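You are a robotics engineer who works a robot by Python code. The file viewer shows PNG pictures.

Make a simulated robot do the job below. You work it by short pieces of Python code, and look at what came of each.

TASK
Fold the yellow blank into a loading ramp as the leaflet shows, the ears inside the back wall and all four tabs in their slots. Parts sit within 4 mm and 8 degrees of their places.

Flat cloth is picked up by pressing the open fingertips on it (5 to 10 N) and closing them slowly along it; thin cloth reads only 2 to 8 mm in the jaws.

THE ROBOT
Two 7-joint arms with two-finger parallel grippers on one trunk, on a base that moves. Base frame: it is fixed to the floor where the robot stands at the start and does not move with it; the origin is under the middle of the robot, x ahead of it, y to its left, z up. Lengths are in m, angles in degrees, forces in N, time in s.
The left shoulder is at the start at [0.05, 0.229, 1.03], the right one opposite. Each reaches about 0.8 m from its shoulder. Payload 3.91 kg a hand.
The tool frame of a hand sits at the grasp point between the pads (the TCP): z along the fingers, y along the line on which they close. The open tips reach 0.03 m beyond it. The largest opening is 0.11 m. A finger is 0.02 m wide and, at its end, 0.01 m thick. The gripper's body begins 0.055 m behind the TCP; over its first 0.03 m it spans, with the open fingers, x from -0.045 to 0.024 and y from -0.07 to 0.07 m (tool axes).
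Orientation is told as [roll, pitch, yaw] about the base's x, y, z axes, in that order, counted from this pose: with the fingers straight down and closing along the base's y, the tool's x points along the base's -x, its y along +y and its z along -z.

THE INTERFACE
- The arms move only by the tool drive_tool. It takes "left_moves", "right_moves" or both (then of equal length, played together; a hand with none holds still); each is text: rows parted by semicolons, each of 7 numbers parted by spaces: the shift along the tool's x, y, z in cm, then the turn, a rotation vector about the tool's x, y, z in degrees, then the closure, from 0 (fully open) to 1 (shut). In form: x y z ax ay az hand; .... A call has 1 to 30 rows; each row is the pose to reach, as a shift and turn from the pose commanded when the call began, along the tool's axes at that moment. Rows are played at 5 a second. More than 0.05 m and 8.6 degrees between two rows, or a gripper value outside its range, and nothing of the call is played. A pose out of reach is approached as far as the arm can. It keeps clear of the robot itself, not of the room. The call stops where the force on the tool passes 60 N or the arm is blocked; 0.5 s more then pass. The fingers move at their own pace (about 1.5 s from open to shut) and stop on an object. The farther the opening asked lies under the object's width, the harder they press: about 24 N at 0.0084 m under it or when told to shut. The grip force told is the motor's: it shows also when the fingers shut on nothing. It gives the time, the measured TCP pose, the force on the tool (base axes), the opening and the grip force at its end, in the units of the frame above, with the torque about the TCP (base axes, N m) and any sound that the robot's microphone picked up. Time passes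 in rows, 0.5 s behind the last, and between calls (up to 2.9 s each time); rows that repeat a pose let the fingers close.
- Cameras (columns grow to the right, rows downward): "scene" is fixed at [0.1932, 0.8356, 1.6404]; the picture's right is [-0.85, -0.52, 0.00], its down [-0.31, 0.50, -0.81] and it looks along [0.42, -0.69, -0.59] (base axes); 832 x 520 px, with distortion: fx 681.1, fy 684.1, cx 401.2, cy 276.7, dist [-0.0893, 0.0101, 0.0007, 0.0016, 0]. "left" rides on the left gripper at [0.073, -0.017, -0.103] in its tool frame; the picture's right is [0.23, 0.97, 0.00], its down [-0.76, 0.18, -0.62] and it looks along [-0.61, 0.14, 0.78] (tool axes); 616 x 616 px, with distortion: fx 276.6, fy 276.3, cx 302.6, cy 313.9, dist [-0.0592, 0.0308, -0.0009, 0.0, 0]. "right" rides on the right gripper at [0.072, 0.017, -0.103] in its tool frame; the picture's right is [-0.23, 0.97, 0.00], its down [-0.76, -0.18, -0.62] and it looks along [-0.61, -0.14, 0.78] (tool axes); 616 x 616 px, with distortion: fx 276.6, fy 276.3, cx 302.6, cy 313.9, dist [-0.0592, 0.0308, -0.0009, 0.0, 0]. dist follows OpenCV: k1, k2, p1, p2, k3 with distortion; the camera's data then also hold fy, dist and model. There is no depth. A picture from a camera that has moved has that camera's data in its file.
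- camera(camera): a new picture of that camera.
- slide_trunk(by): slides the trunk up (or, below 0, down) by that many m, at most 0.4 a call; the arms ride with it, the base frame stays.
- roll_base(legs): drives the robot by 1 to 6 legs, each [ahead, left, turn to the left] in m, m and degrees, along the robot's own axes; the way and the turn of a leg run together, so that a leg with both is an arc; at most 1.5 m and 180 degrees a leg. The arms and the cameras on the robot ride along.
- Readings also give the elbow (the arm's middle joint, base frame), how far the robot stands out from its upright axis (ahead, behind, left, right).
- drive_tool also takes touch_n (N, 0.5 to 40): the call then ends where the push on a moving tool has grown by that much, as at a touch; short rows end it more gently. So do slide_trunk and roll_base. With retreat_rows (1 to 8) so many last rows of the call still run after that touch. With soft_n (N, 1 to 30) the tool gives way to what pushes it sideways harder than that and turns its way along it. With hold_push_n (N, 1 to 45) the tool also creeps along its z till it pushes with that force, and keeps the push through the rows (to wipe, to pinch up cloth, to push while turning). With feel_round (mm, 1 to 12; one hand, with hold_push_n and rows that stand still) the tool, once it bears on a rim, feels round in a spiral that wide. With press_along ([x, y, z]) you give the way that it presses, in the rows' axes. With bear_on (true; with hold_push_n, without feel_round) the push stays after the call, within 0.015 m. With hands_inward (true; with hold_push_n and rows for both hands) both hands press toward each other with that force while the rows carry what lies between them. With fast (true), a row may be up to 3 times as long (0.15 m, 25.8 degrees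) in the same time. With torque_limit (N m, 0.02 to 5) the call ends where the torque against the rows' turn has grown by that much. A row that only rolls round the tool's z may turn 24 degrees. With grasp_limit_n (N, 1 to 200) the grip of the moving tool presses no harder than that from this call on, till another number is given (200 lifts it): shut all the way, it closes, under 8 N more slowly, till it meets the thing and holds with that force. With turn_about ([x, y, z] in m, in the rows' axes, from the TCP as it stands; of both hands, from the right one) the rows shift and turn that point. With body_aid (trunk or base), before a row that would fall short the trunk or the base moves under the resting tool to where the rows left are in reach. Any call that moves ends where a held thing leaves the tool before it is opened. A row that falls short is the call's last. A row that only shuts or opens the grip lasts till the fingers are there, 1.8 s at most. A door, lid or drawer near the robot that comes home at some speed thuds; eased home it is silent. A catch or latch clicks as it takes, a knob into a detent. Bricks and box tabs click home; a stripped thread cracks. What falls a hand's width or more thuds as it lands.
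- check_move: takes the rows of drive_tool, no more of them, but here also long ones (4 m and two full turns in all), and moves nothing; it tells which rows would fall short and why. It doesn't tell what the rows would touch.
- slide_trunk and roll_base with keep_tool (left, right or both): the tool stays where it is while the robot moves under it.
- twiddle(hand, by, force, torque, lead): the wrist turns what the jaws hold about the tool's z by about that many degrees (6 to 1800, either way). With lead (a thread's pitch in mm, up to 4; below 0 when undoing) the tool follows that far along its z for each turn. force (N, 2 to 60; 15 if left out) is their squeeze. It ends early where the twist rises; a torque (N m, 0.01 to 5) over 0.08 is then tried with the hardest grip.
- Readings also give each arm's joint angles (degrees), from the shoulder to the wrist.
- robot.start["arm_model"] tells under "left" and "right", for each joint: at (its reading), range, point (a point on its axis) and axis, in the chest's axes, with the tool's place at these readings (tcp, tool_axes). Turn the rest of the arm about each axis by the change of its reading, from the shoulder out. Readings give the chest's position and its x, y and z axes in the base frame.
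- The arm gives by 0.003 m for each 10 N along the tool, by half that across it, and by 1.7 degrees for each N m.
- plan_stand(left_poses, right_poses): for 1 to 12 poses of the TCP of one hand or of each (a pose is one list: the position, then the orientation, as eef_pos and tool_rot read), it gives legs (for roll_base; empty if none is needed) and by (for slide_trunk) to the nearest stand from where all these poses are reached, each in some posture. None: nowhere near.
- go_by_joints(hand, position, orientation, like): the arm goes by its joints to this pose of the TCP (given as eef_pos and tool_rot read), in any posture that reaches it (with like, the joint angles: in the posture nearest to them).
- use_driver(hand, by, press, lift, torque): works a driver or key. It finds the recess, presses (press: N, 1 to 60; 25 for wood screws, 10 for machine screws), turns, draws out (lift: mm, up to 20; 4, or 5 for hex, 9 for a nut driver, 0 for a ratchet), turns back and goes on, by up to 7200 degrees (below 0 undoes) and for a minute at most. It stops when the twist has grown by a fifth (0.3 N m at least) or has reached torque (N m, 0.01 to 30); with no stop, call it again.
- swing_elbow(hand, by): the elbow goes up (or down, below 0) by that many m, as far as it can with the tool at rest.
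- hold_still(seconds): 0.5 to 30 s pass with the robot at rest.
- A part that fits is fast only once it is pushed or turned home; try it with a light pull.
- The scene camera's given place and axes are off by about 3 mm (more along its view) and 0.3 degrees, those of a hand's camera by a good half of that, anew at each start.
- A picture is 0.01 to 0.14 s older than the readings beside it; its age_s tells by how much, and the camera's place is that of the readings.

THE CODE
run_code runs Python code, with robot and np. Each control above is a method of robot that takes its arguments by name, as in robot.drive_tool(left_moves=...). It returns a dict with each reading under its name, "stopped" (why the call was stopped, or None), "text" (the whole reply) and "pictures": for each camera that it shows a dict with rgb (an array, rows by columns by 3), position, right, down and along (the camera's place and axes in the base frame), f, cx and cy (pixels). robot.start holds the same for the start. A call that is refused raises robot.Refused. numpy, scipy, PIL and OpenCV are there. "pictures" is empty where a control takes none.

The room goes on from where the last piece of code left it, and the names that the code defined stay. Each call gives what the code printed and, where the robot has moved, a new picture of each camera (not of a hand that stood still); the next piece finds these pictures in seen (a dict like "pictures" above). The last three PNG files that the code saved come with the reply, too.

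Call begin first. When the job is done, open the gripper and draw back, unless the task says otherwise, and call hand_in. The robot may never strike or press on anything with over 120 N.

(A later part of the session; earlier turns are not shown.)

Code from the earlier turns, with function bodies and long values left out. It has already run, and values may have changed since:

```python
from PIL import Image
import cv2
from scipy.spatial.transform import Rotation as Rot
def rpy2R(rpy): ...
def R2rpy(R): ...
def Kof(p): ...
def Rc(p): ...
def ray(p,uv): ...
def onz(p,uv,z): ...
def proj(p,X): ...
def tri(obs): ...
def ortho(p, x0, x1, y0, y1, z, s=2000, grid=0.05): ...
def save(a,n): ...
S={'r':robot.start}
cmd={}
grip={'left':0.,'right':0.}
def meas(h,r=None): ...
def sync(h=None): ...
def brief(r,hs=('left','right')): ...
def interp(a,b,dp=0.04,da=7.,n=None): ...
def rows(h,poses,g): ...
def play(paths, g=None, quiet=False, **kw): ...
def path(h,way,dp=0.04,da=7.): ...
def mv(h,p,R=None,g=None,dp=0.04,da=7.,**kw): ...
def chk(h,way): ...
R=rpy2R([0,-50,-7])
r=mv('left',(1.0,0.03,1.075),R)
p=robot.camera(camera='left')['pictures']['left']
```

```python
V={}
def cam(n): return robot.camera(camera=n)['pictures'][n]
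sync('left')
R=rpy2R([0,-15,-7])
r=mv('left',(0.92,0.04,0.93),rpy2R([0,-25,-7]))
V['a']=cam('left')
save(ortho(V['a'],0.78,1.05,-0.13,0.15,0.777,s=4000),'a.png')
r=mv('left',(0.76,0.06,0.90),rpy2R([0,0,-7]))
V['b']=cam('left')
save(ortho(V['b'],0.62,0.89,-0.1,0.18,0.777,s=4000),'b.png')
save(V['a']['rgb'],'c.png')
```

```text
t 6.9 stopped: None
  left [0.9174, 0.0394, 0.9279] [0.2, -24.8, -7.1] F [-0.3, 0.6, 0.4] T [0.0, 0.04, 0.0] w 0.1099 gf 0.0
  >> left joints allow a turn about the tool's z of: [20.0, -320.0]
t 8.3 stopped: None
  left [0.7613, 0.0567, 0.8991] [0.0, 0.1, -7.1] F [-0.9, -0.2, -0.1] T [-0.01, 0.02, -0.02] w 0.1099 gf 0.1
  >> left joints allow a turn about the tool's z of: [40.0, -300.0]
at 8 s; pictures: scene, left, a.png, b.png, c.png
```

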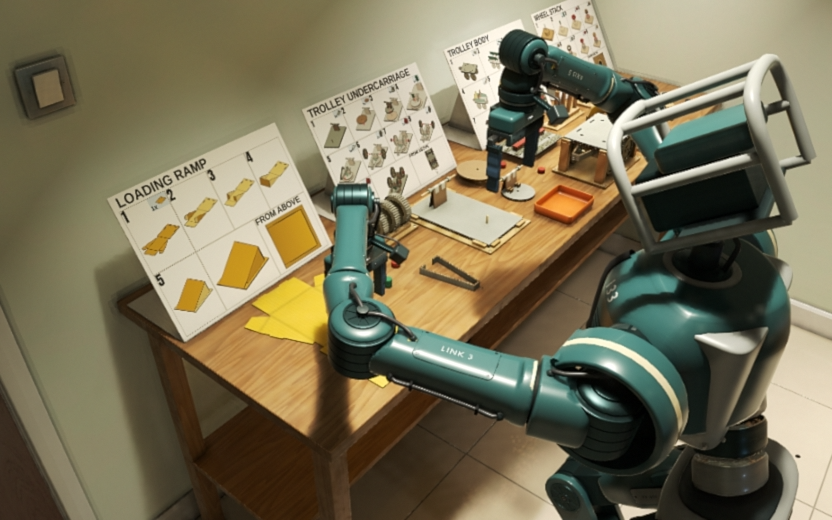

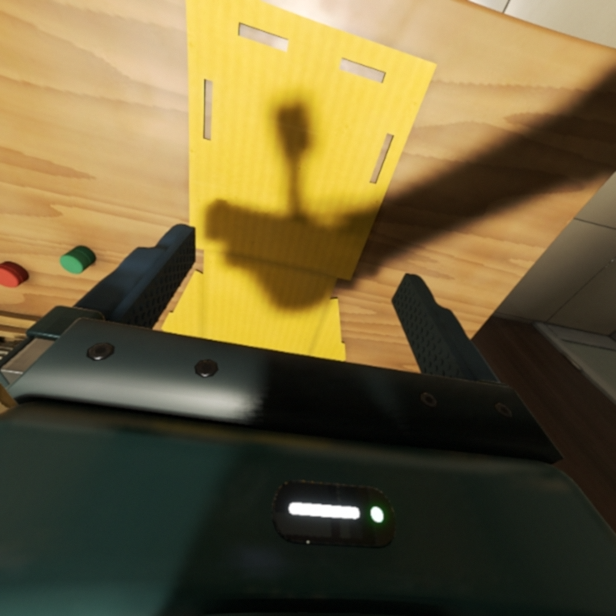

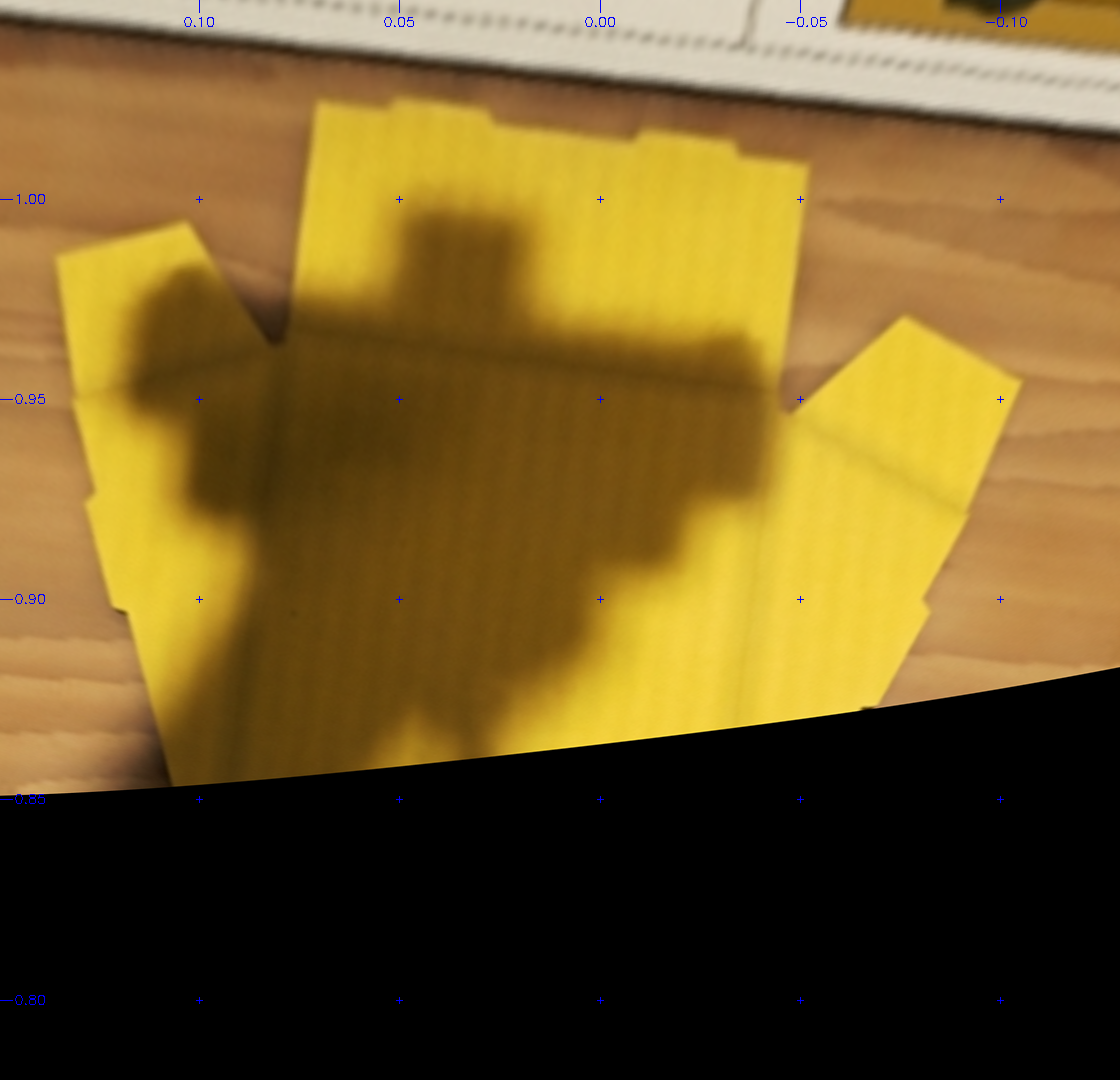

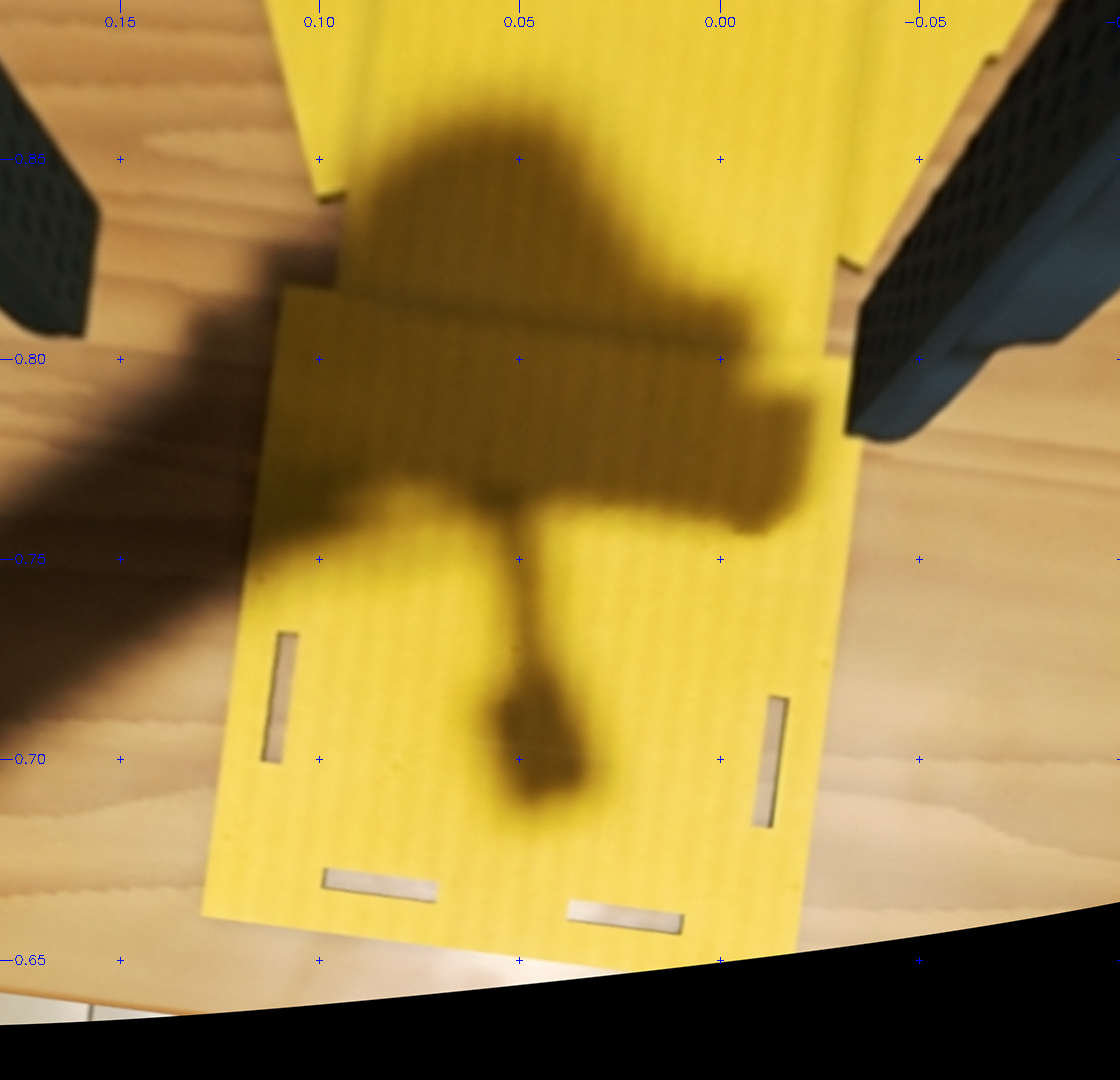

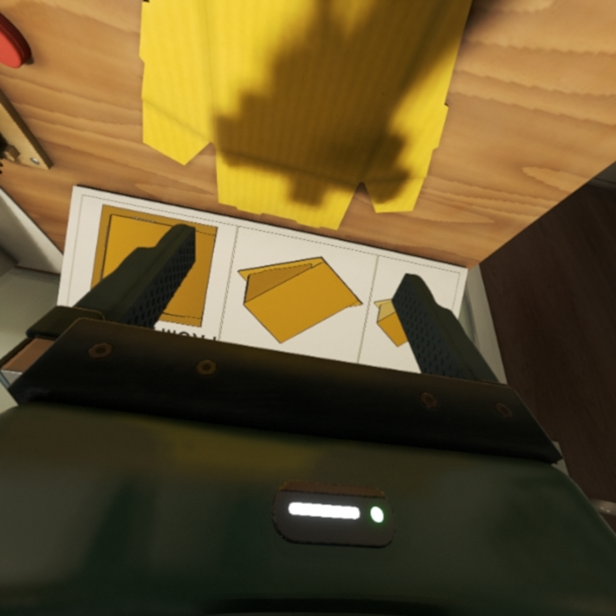

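```python
def hold(t=0.6,hs=('left','right'),quiet=False):
    r=robot.hold_still(seconds=t); S['r']=r
    if not quiet: brief(r,hs)
    return r
Rd=rpy2R([0,0,-7])
mv('left',(0.76,0.19,0.83),Rd,g=1.0)
mv('left',(0.76,0.19,0.83),Rd,g=1.0)
r=mv('left',(0.76,0.19,0.815),Rd)
r=mv('left',(0.76,0.19,0.795),Rd,dp=0.001,touch_n=3)
hold(1,['left'])
mv('left',(0.76,0.19,0.83),Rd)
mv('left',(0.76,0.09,0.83),Rd)
r=mv('left',(0.76,0.09,0.818),Rd)
r=mv('left',(0.76,0.09,0.798),Rd,dp=0.001,touch_n=3)
hold(1,['left'])
```

```text
t 9.5 stopped: None
  left [0.7593, 0.1887, 0.8309] [-0.1, 0.0, -7.0] F [-0.8, 0.0, 0.6] T [-0.03, 0.0, 0.0] w 0.0189 gf 0.2
  >> left joints allow a turn about the tool's z of: [30.0, -310.0]
t 9.8 stopped: None
  left [0.7591, 0.1886, 0.8309] [-0.2, 0.0, -7.0] F [0.4, -0.5, -0.7] T [0.03, -0.02, 0.02] w 0.0 gf 18.7
  >> left joints allow a turn about the tool's z of: [30.0, -310.0]
t 10.6 stopped: None
  left [0.761, 0.1871, 0.8133] [-0.1, 0.0, -7.0] F [0.5, -0.2, -0.6] T [-0.01, -0.05, -0.01] w 0.0 gf 18.4
  >> left joints allow a turn about the tool's z of: [30.0, -310.0]
t 12.6 stopped: stopped in row 8 (left hand): the force on the tool changed by as much as was asked; the commanded pose now lies on the row's line, as far along as the tool got
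  left [0.7595, 0.188, 0.8098] [-0.1, 0.0, -7.0] F [0.2, 0.5, 0.9] T [0.05, 0.01, -0.01] w 0.0 gf 18.7
  >> left joints allow a turn about the tool's z of: [30.0, -310.0]
  >> stopped in row 8 (left hand): the force on the tool changed by as much as was asked; the commanded pose now lies on the row's line, as far along as the tool got
t 13.6 stopped: None
  left [0.7599, 0.1882, 0.8097] [-0.1, 0.0, -7.0] F [-0.1, -0.7, 0.5] T [0.0, -0.03, -0.02] w 0.0 gf 18.7
t 14.4 stopped: None
  left [0.7598, 0.1893, 0.8311] [-0.2, 0.0, -7.0] F [0.0, 0.8, 0.6] T [-0.01, 0.0, -0.01] w 0.0 gf 18.1
  >> left joints allow a turn about the tool's z of: [30.0, -310.0]
t 15.5 stopped: None
  left [0.7588, 0.0907, 0.8296] [0.1, 0.2, -6.9] F [0.2, -0.6, -0.1] T [0.0, 0.01, -0.02] w 0.0 gf 19.1
  >> left joints allow a turn about the tool's z of: [40.0, -300.0]
t 16.1 stopped: None
  left [0.759, 0.0907, 0.8173] [0.0, 0.1, -7.0] F [0.0, -0.3, -0.2] T [0.02, -0.01, 0.0] w 0.0 gf 18.9
  >> left joints allow a turn about the tool's z of: [40.0, -300.0]
t 18.2 stopped: stopped in row 8 (left hand): the force on the tool changed by as much as was asked; the commanded pose now lies on the row's line, as far along as the tool got
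  left [0.7599, 0.0907, 0.8127] [0.0, 0.1, -7.0] F [0.6, -0.2, 0.6] T [0.03, 0.02, -0.01] w 0.0 gf 19.1
  >> left joints allow a turn about the tool's z of: [40.0, -300.0]
  >> stopped in row 8 (left hand): the force on the tool changed by as much as was asked; the commanded pose now lies on the row's line, as far along as the tool got
t 19.2 stopped: None
  left [0.7599, 0.0906, 0.8127] [0.0, 0.1, -7.0] F [-0.7, -0.5, -0.8] T [0.04, 0.0, 0.01] w 0.0 gf 18.5
at 19 s; pictures: scene, left
```

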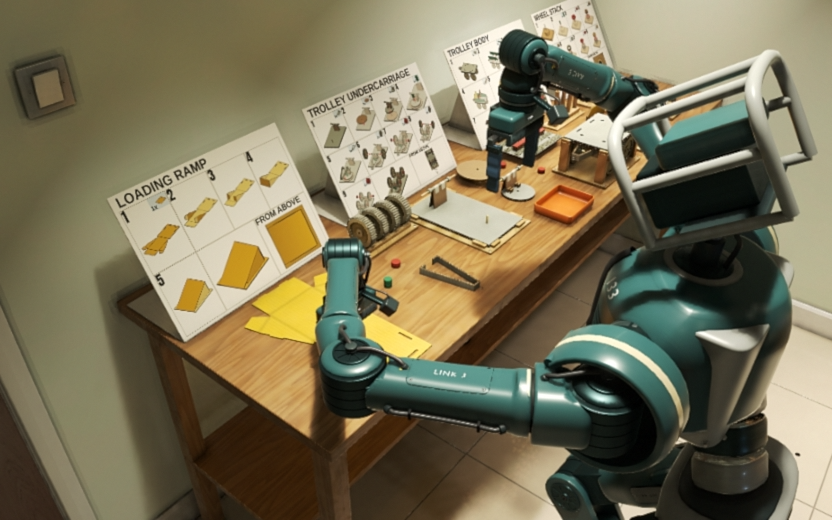

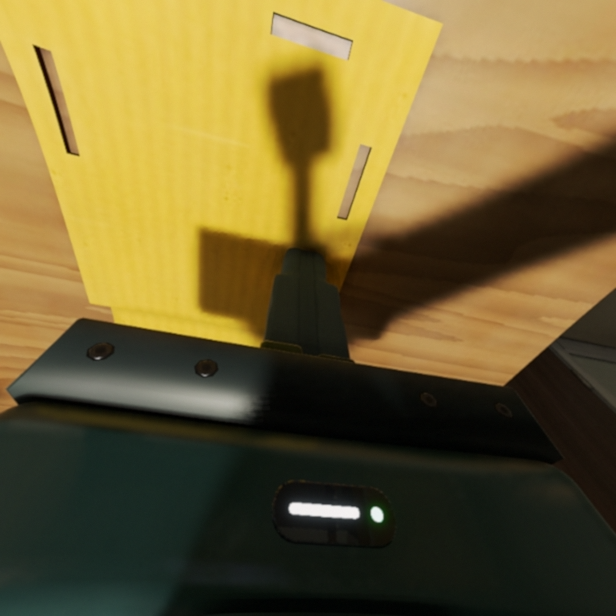

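```python
ZT=0.780; ZC=0.7828
mv('left',(0.76,0.09,0.86),Rd,g=0.0,quiet=True)
mv('left',(0.80,0.05,0.98),rpy2R([0,0,-7]),quiet=True); hold(0.6,['left'])
V['c']=cam('left')
def orthoF(p,O,ex,ey,x0,x1,y0,y1,s=3000,grid=0.02,lab=True):
    # generic plane: up=ex, left=ey
    H=int(round((x1-x0)*s));W=int(round((y1-y0)*s))
    xs=x1-(np.arange(H)+.5)/s; ys=y1-(np.arange(W)+.5)/s
    X,Y=np.meshgrid(xs,ys,indexing='ij')
    pts=np.array(O)+X.reshape(-1,1)*np.array(ex)+Y.reshape(-1,1)*np.array(ey)
    c=(pts-p['position'])@Rc(p).T
    x=c[:,0]/c[:,2];y=c[:,1]/c[:,2];r2=x*x+y*y
    k1,k2,p1,p2,k3=p['dist']
    rad=1+k1*r2+k2*r2*r2
    u=(x*rad+2*p1*x*y+p2*(r2+2*x*x))*p['f']+p['cx']; v=(y*rad+p1*(r2+2*y*y)+2*p2*x*y)*p['fy']+p['cy']
    u[c[:,2]<=0]=-10
    out=cv2.remap(np.ascontiguousarray(p['rgb']),u.reshape(H,W).astype('f4'),v.reshape(H,W).astype('f4'),cv2.INTER_CUBIC)
    if grid:
        for gx in np.arange(np.ceil(x0/grid)*grid,x1,grid):
            r=int(round((x1-gx)*s-.5)); cv2.putText(out,'%d'%round(gx*1000),(2,r+4),0,.42,(0,0,255),1)
            for gy in np.arange(np.ceil(y0/grid)*grid,y1,grid):
                cv2.drawMarker(out,(int(round((y1-gy)*s-.5)),r),(0,0,255),0,5,1)
        for gy in np.arange(np.ceil(y0/grid)*grid,y1,grid):
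            c_=int((y1-gy)*s); cv2.putText(out,'%d'%round(gy*1000),(c_-12,12),0,.42,(0,0,255),1)
    return out
def dirs(deg):
    a=np.radians(deg); return np.array([np.cos(a),np.sin(a),0]),np.array([-np.sin(a),np.cos(a),0])
ex,ey=dirs(-7.3)
O=np.array([0.808,0.035,ZC])
save(orthoF(V['c'],O,ex,ey,-0.2,0.23,-0.2,0.27,s=2500),'a.png')
save(orthoF(V['a'],O,ex,ey,0.04,0.22,-0.13,0.13,s=5000),'b.png')
save(orthoF(V['b'],O,ex,ey,-0.17,0.08,-0.1,0.1,s=5000),'c.png')
```

```text
t 22.0 stopped: None
  left [0.8008, 0.0475, 0.9818] [-0.1, -0.1, -6.9] F [0.7, 1.2, -0.2] T [0.01, -0.01, 0.01] w 0.11 gf 0.0
at 22 s; pictures: scene, left, a.png, b.png, c.png
```

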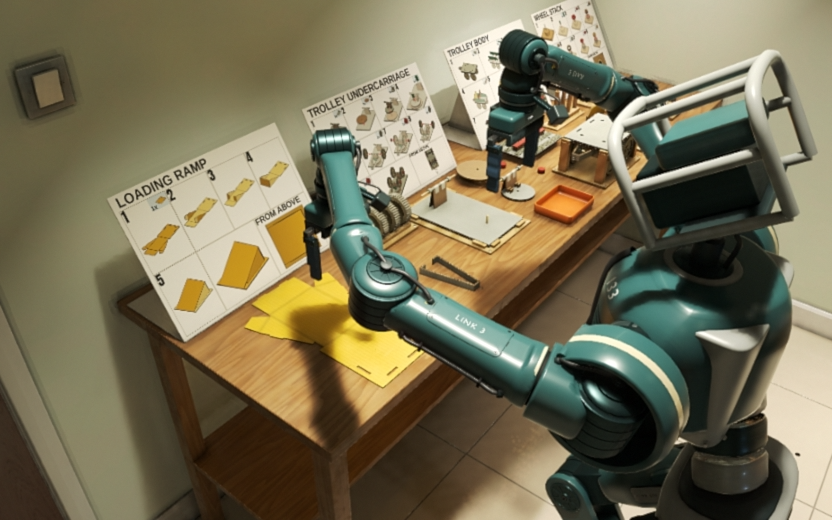

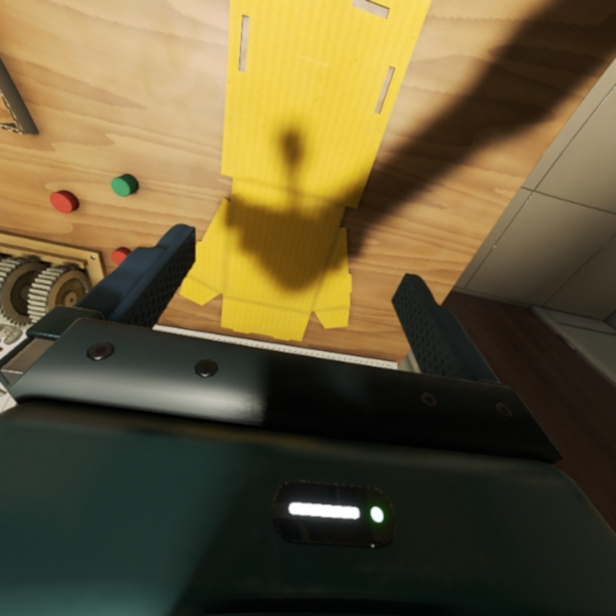

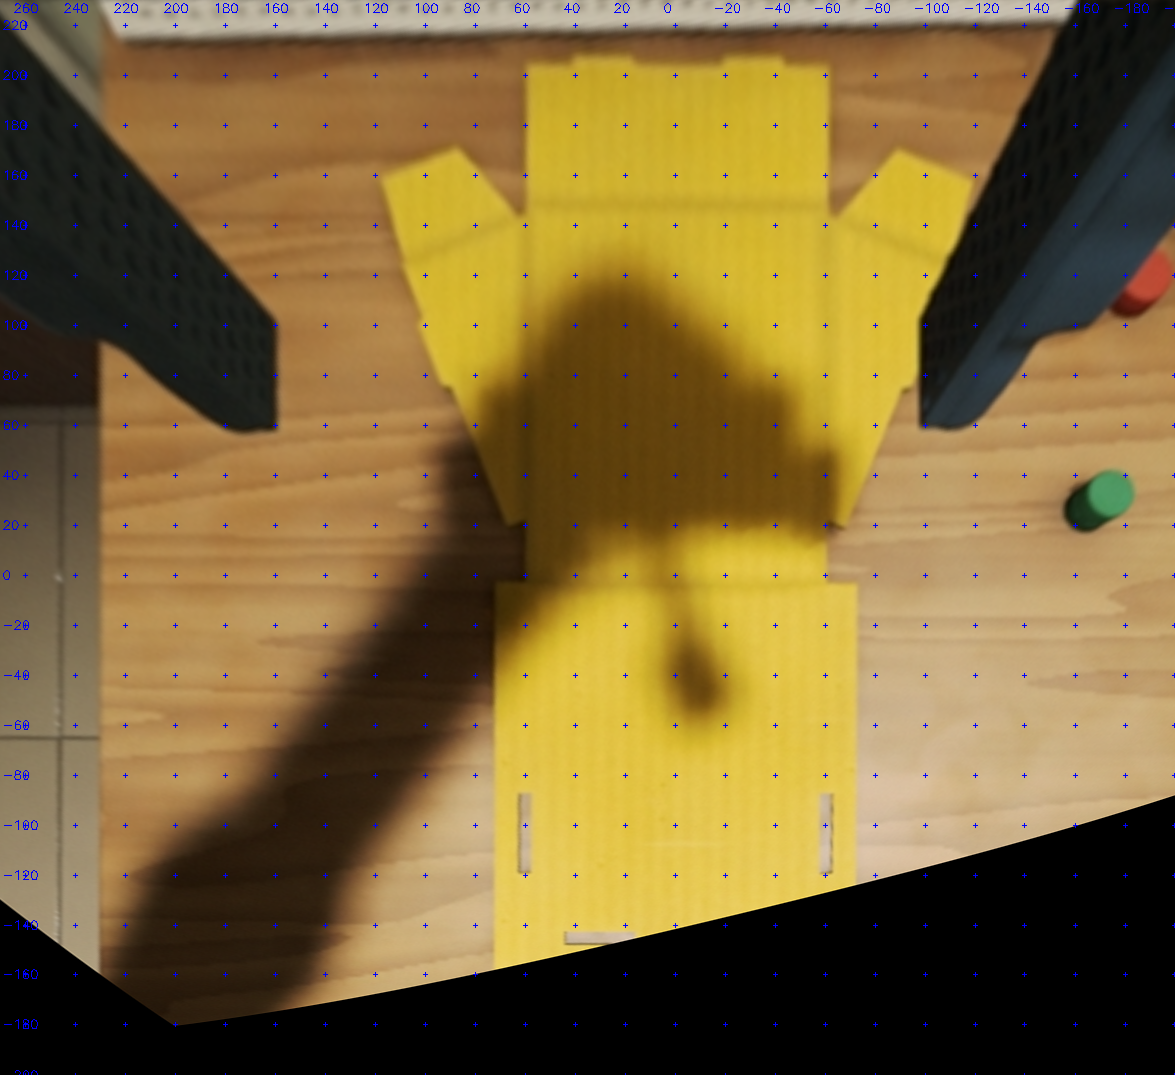

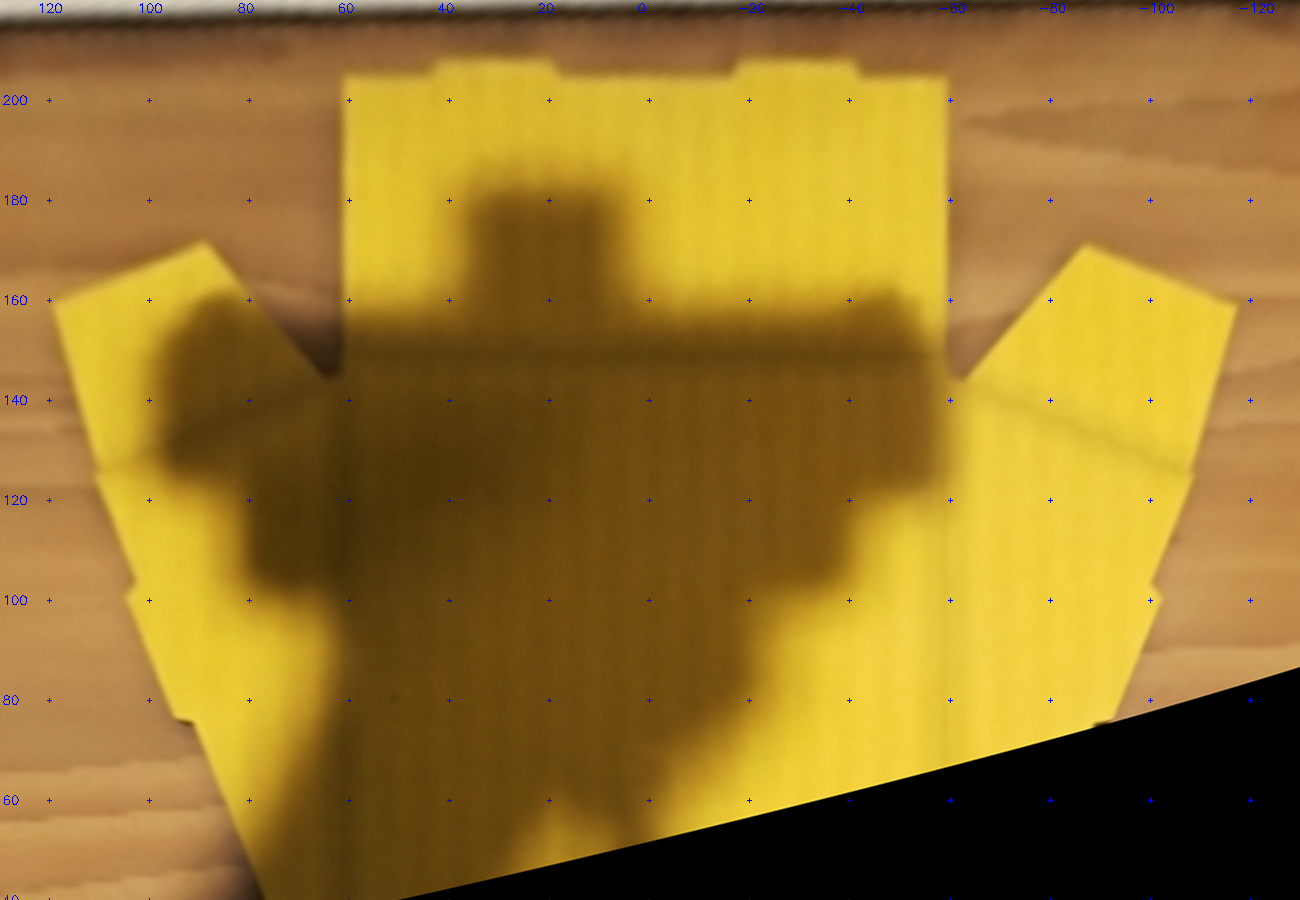

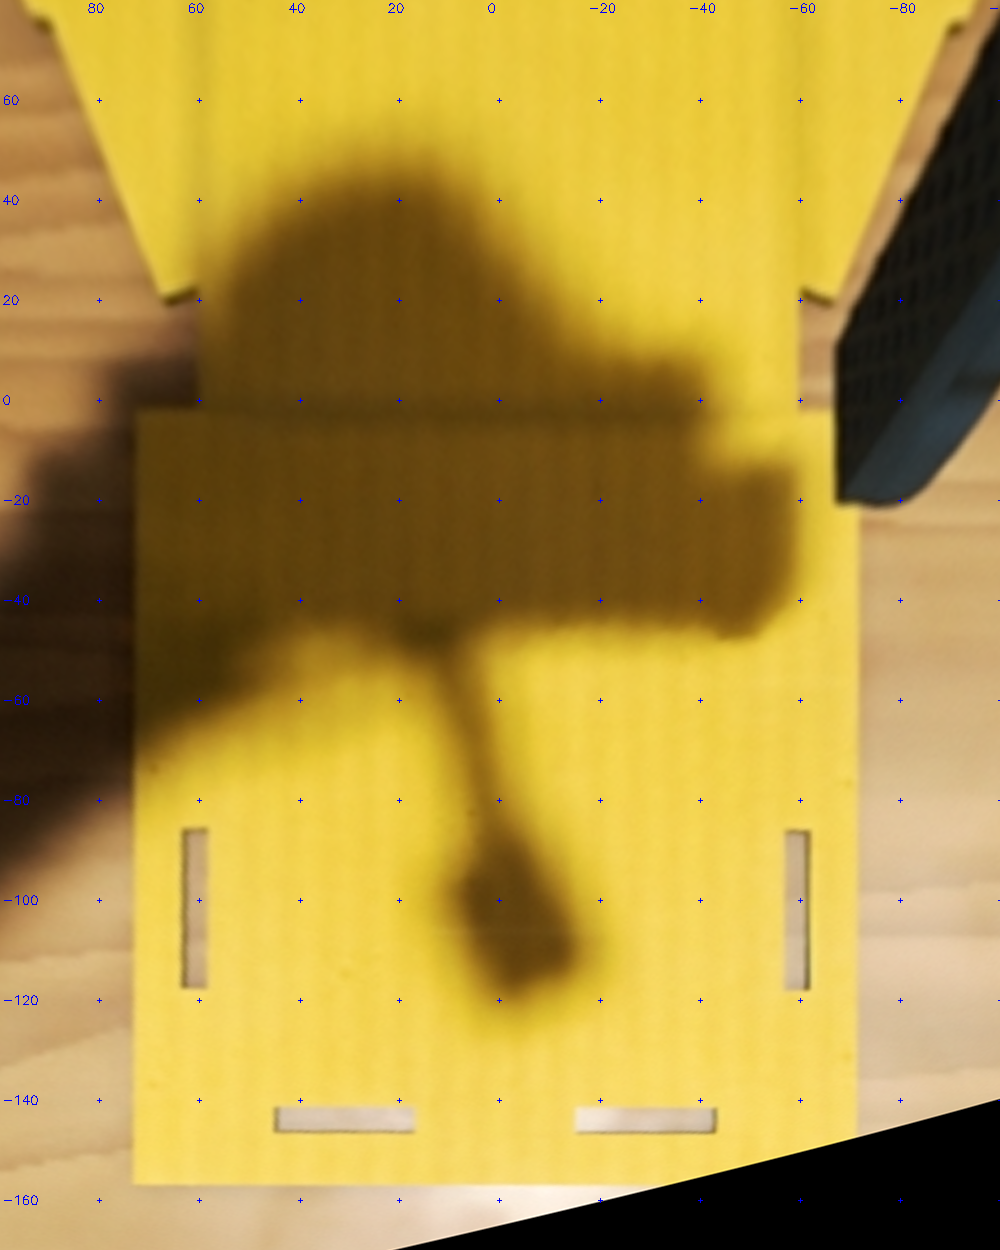

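```python
TH=-7.3
def T(a,b,z=0.): return np.array([0.808,0.035,ZT])+a*ex+b*ey+np.array([0,0,z])
def toT(X):
    d=np.array(X)-np.array([0.808,0.035,ZT]); return np.stack([d@ex,d@ey,d[...,2]],-1)
sc=robot.start['pictures']['scene']; sc=cam('scene')
print('tweezers',toT(onz(sc,[(420,271),(436,261),(478,288)],ZT+0.005)))
print('edge',toT(onz(V['b'],[(470,3),(610,45)],ZT)))
def RT(yaw=0,pitch=0,roll=0): return rpy2R([roll,pitch,TH+yaw])
g80=1-0.08/0.11
mv('left',T(0.031,0,0.06),RT(),g=g80,quiet=True)
mv('left',T(0.031,0,0.04),RT(),quiet=True)
r=mv('left',T(0.031,0,0.028),RT(),dp=0.001,touch_n=3)
p0=cmd['left'][0]
way=[(p0+(T(-0.10,0.065)-T(0.031,0)),RT())]
r=play({'left':path('left',way,dp=0.008)},hold_push_n=6)
sync('left')
```

```text
tweezers [[ 0.0036 -0.2386  0.005 ]
 [-0.0009 -0.2904  0.005 ]
 [-0.1274 -0.2663  0.005 ]]
edge [[-0.1818  0.0788  0.    ]
 [-0.1827  0.1662  0.    ]]
t 26.3 stopped: stopped in row 10 (left hand): the force on the tool changed by as much as was asked; the commanded pose now lies on the row's line, as far along as the tool got
  left [0.8382, 0.0306, 0.8126] [-0.2, 0.1, -7.4] F [-0.1, -0.2, 0.6] T [0.02, -0.01, -0.04] w 0.08 gf 0.0
  >> left joints allow a turn about the tool's z of: [20.0, -320.0]
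  >> stopped in row 10 (left hand): the force on the tool changed by as much as was asked; the commanded pose now lies on the row's line, as far along as the tool got
t 30.5 stopped: None
  left [0.7168, 0.1107, 0.8137] [-0.1, 0.0, -7.4] F [0.8, -1.2, 6.1] T [-0.03, -0.06, 0.01] w 0.08 gf 0.0
  >> left joints allow a turn about the tool's z of: [40.0, -300.0]
at 30 s; pictures: scene, left
```

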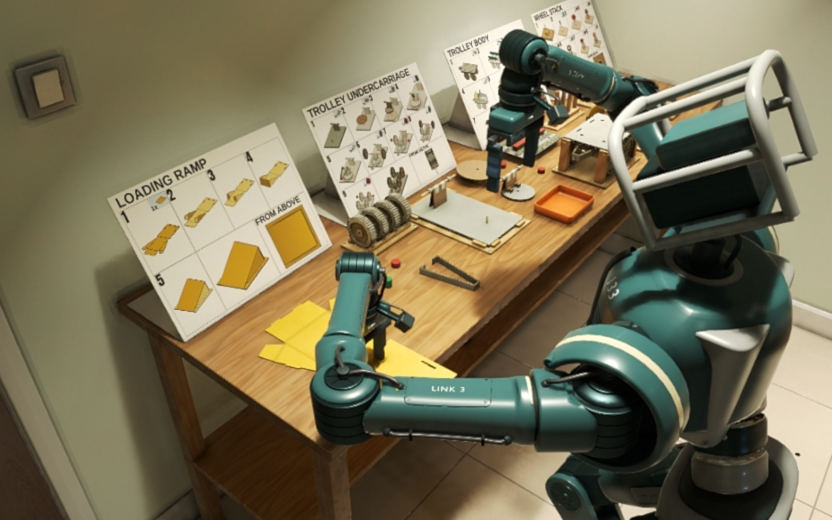

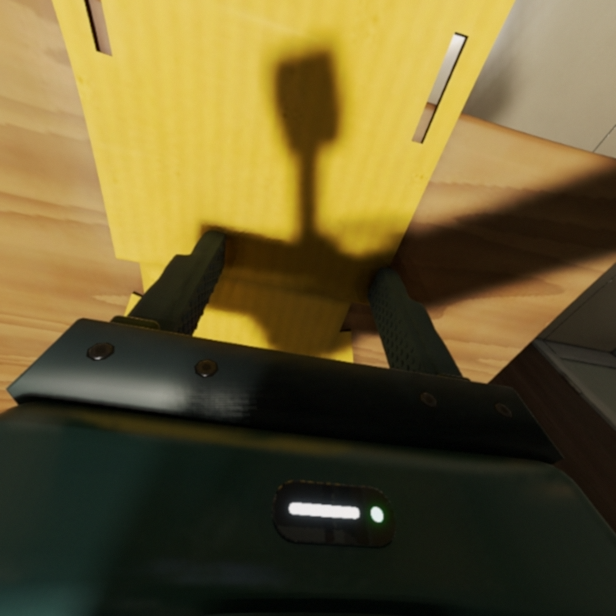

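```python
# blank outline model (mm) in blank frame
half=[(-154,0),(-154,72),(0,72),(0,60),(25,60),(22,67),(78,90),(78.5,94),(103,104),(106,102),(128,110),(161,118.5),(173.5,88),(147,63),(147,60),(207,60),(207,42),(210,41),(210,19),(207,18),(207,0)]
OUT=np.array(half+[(u,-v) for u,v in half[::-1]])/1000
def B2T(pose,uv):
    a,b,th=pose; c,s=np.cos(np.radians(th)),np.sin(np.radians(th)); uv=np.array(uv,float)
    return np.stack([a+c*uv[...,0]-s*uv[...,1],b+s*uv[...,0]+c*uv[...,1]],-1)
def topT(p,a0,a1,b0,b1,s=3000,z=0.0028,pose=None,grid=0.02):
    o=orthoF(p,T(0,0,z),ex,ey,a0,a1,b0,b1,s,grid)
    if pose is not None:
        q=B2T(pose,OUT); pts=np.stack([(b1-q[:,1])*s-.5,(a1-q[:,0])*s-.5],-1)
        cv2.polylines(o,[np.round(pts*16).astype(np.int32)],True,(255,0,0),1,cv2.LINE_AA,4)
    return o
save(topT(seen['left'],-0.24,0.0,-0.08,0.2,s=3500),'a.png')
save(topT(seen['scene'],-0.28,0.2,-0.2,0.27,s=2000),'b.png')
print(toT(meas('left')[0]))
```

```text
[-0.1001  0.0635  0.0337]
at 30 s; pictures: a.png, b.png
```

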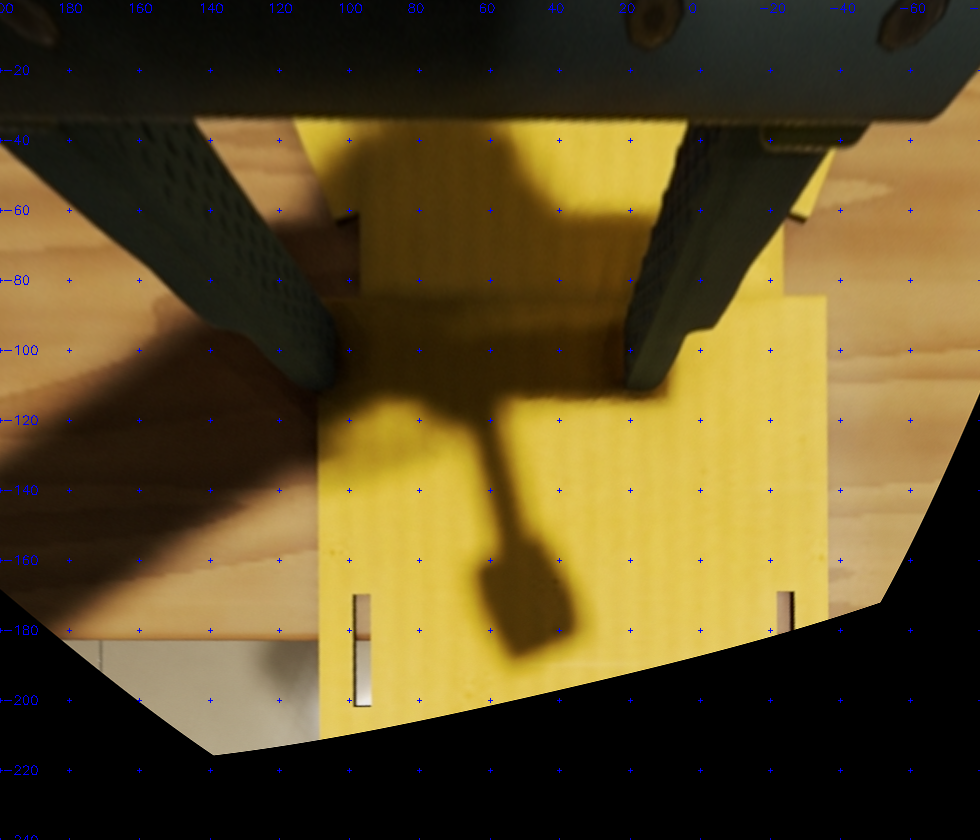

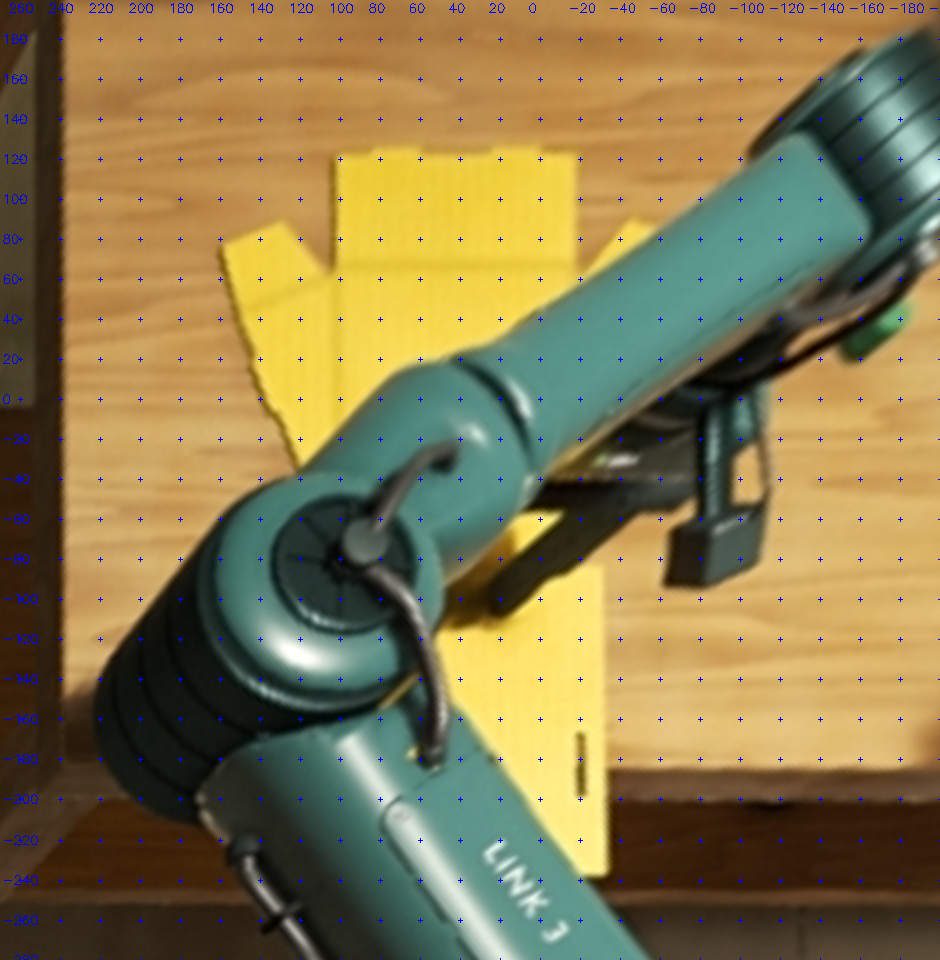

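```python
def down_touch(h,p,R,above=0.008,below=0.006,n=3,g=None):
    p=np.array(p)
    mv(h,p+[0,0,above],R,g=g,quiet=True)
    return mv(h,p-[0,0,below],R,dp=0.001,touch_n=n,quiet=True)
def up(h,dz=0.02,**kw):
    p,R=cmd[h]; return mv(h,p+[0,0,dz],R,quiet=True,**kw)
up('left',0.015)
mv('left',T(-0.051,0.0365,0.048),RT(),quiet=True)
r=down_touch('left',T(-0.051,0.0365,0.033),RT()); brief(r,['left'])
r=play({'left':[cmd['left']]*6},hold_push_n=6,bear_on=True); 
V['d0']=cam('left')
p0=cmd['left'][0]
way=[(p0+(T(-0.10,0.065)-T(-0.051,0.0365)),RT())]
r=play({'left':path('left',way,dp=0.003)},hold_push_n=6)
sync('left')
V['d1']=cam('left')
save(np.hstack([V['d0']['rgb'],V['d1']['rgb']]),'a.png')
```

```text
t 34.8 stopped: stopped in row 8 (left hand): the force on the tool changed by as much as was asked; the commanded pose now lies on the row's line, as far along as the tool got
  left [0.7621, 0.0776, 0.8134] [0.1, -0.2, -6.9] F [0.8, 0.3, 0.5] T [-0.04, -0.02, 0.03] w 0.0799 gf 0.0
  >> left joints allow a turn about the tool's z of: [40.0, -300.0]
  >> stopped in row 8 (left hand): the force on the tool changed by as much as was asked; the commanded pose now lies on the row's line, as far along as the tool got
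t 36.1 stopped: None
  left [0.762, 0.0776, 0.8132] [0.0, -0.2, -6.9] F [-0.9, 1.9, 5.9] T [-0.06, 0.08, 0.0] w 0.0795 gf 0.1
  >> left joints allow a turn about the tool's z of: [40.0, -300.0]
t 40.4 stopped: None
  left [0.7181, 0.1121, 0.8142] [0.1, -0.2, -7.2] F [2.9, -0.5, 7.2] T [-0.17, -0.02, 0.01] w 0.0801 gf 0.3
  >> left joints allow a turn about the tool's z of: [40.0, -300.0]
at 40 s; pictures: scene, a.png
```

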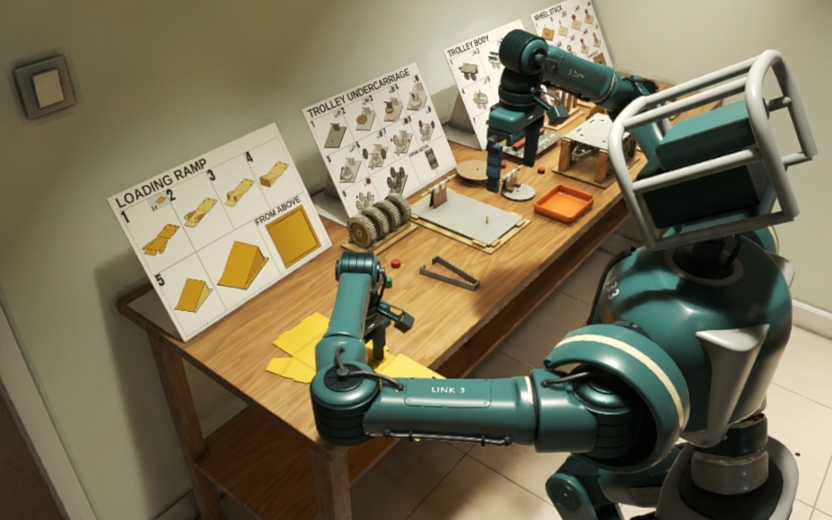

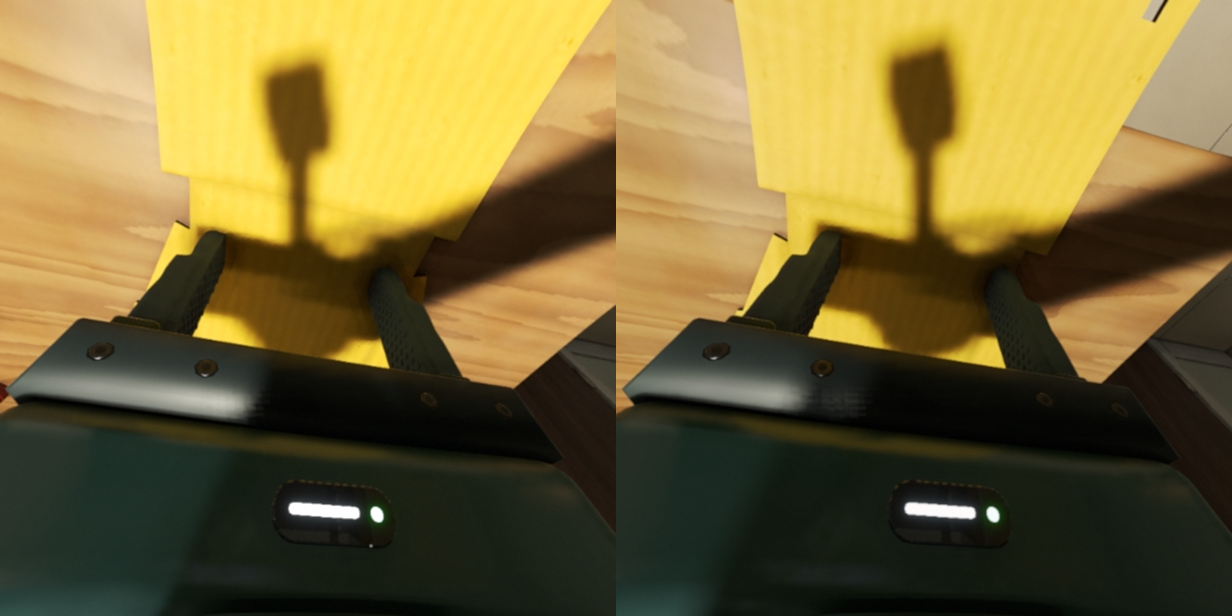

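```python
r=play({'left':[cmd['left']]*4},hold_push_n=12,bear_on=True,quiet=True)
p0=cmd['left'][0]
r=play({'left':path('left',[(p0,RT(40))],da=2)},hold_push_n=12)
sync('left')
V['d2']=cam('left')
save(np.hstack([V['d1']['rgb'],V['d2']['rgb']]),'a.png')
```

```text
t 45.8 stopped: None
  left [0.7166, 0.1131, 0.8127] [0.0, 0.2, 31.7] F [-2.5, 0.9, 11.8] T [0.05, -0.04, -0.31] w 0.0793 gf 0.1
  >> left joints allow a turn about the tool's z of: [80.0, -260.0]
at 46 s; pictures: scene, left, a.png
```

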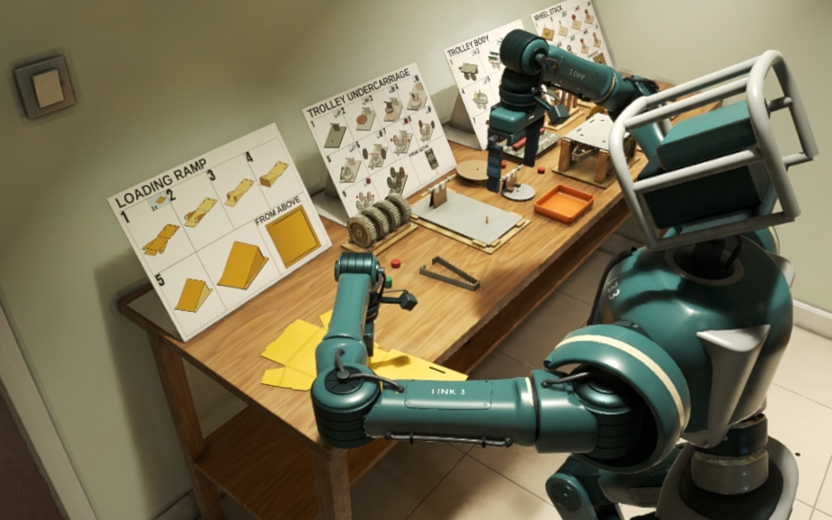

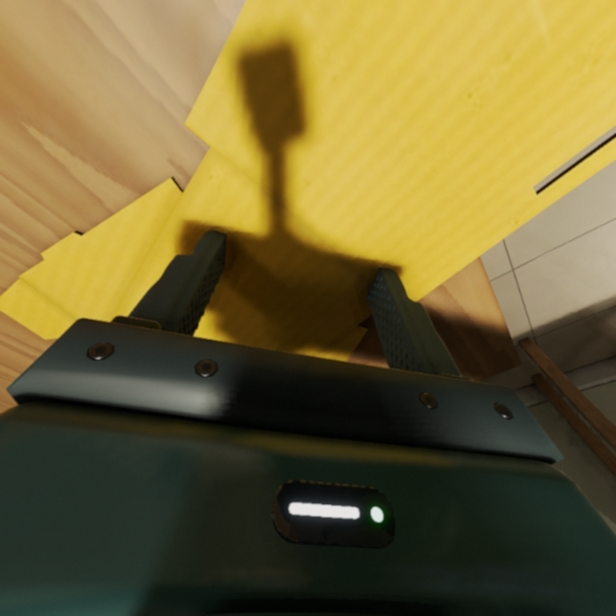

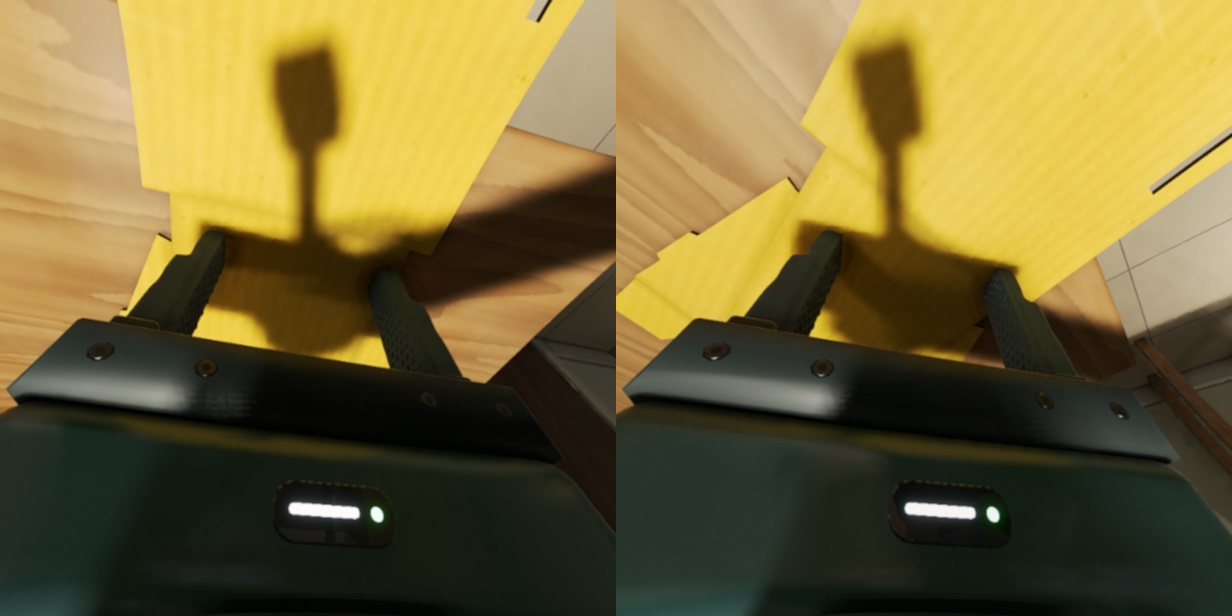

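```python
from scipy.optimize import minimize
from scipy.ndimage import map_coordinates, gaussian_filter
def yel(rgb):
    f=gaussian_filter(rgb.astype(float),(0.6,0.6,0))+3
    y=1-f[...,2]/f[...,1]
    return np.clip((y-0.40)/0.3,0,1)*(f[...,0]>f[...,1]*0.95)*(f[...,0]>45)
def samples(poly,step=0.003,closed=True):
    P_=[];N_=[]
    n=len(poly)
    for i in range(n if closed else n-1):
        a,b=poly[i],poly[(i+1)%n]; L=np.linalg.norm(b-a)
        if L<0.004: continue
        k=max(1,int(L/step)); t=(np.arange(k)+.5)/k
        P_.append(a+(b-a)*t[:,None]); d=(b-a)/L; N_.append(np.tile([d[1],-d[0]],(k,1)))
    return np.vstack(P_),np.vstack(N_)
def T3(q,z): return T(0,0,0)+q[:,:1]*ex+q[:,1:2]*ey+np.array([0,0,1.])*z
def fitpose(pics,pose,poly=OUT,z=0.0028,ds=(0.012,0.006,0.003,0.0012)):
    SP,SN=samples(poly)
    ys=[yel(p['rgb']) for p in pics]
    def sc(x,d):
        ps=(x[0]/1000,x[1]/1000,x[2]); tot=0
        for p,y in zip(pics,ys):
            for k in (1,0.5):
                ui=proj(p,T3(B2T(ps,SP+SN*d*k),z)); uo=proj(p,T3(B2T(ps,SP-SN*d*k),z))
                ok=(ui>1).all(1)&(uo>1).all(1)&(ui[:,0]<y.shape[1]-2)&(uo[:,0]<y.shape[1]-2)&(ui[:,1]<y.shape[0]-2)&(uo[:,1]<y.shape[0]-2)
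                tot+=((map_coordinates(y,ui[:,::-1].T,order=1)-map_coordinates(y,uo[:,::-1].T,order=1))*ok).sum()
        return -tot
    x=np.array([pose[0]*1000,pose[1]*1000,pose[2]])
    for d in ds:
        sim=np.vstack([x,x+np.diag([d*700,d*700,d*300])])
        x=minimize(sc,x,args=(d,),method='Nelder-Mead',options=dict(initial_simplex=sim,xatol=0.02,fatol=0.01)).x
    return (x[0]/1000,x[1]/1000,x[2])
up('left',0.03)
mv('left',T(-0.12,0.05,0.19),RT(0),g=0.0,quiet=True); hold(0.5,quiet=True)
p=cam('left')
pose=fitpose([p],(-0.125,0.055,12)); print(pose)
save(topT(p,-0.32,0.12,-0.15,0.25,s=2500,pose=pose),'a.png')
```

```text
(np.float64(-0.11801077784520829), np.float64(0.05551052990341497), np.float64(11.099261544076128))
at 48 s; pictures: scene, left, a.png
```

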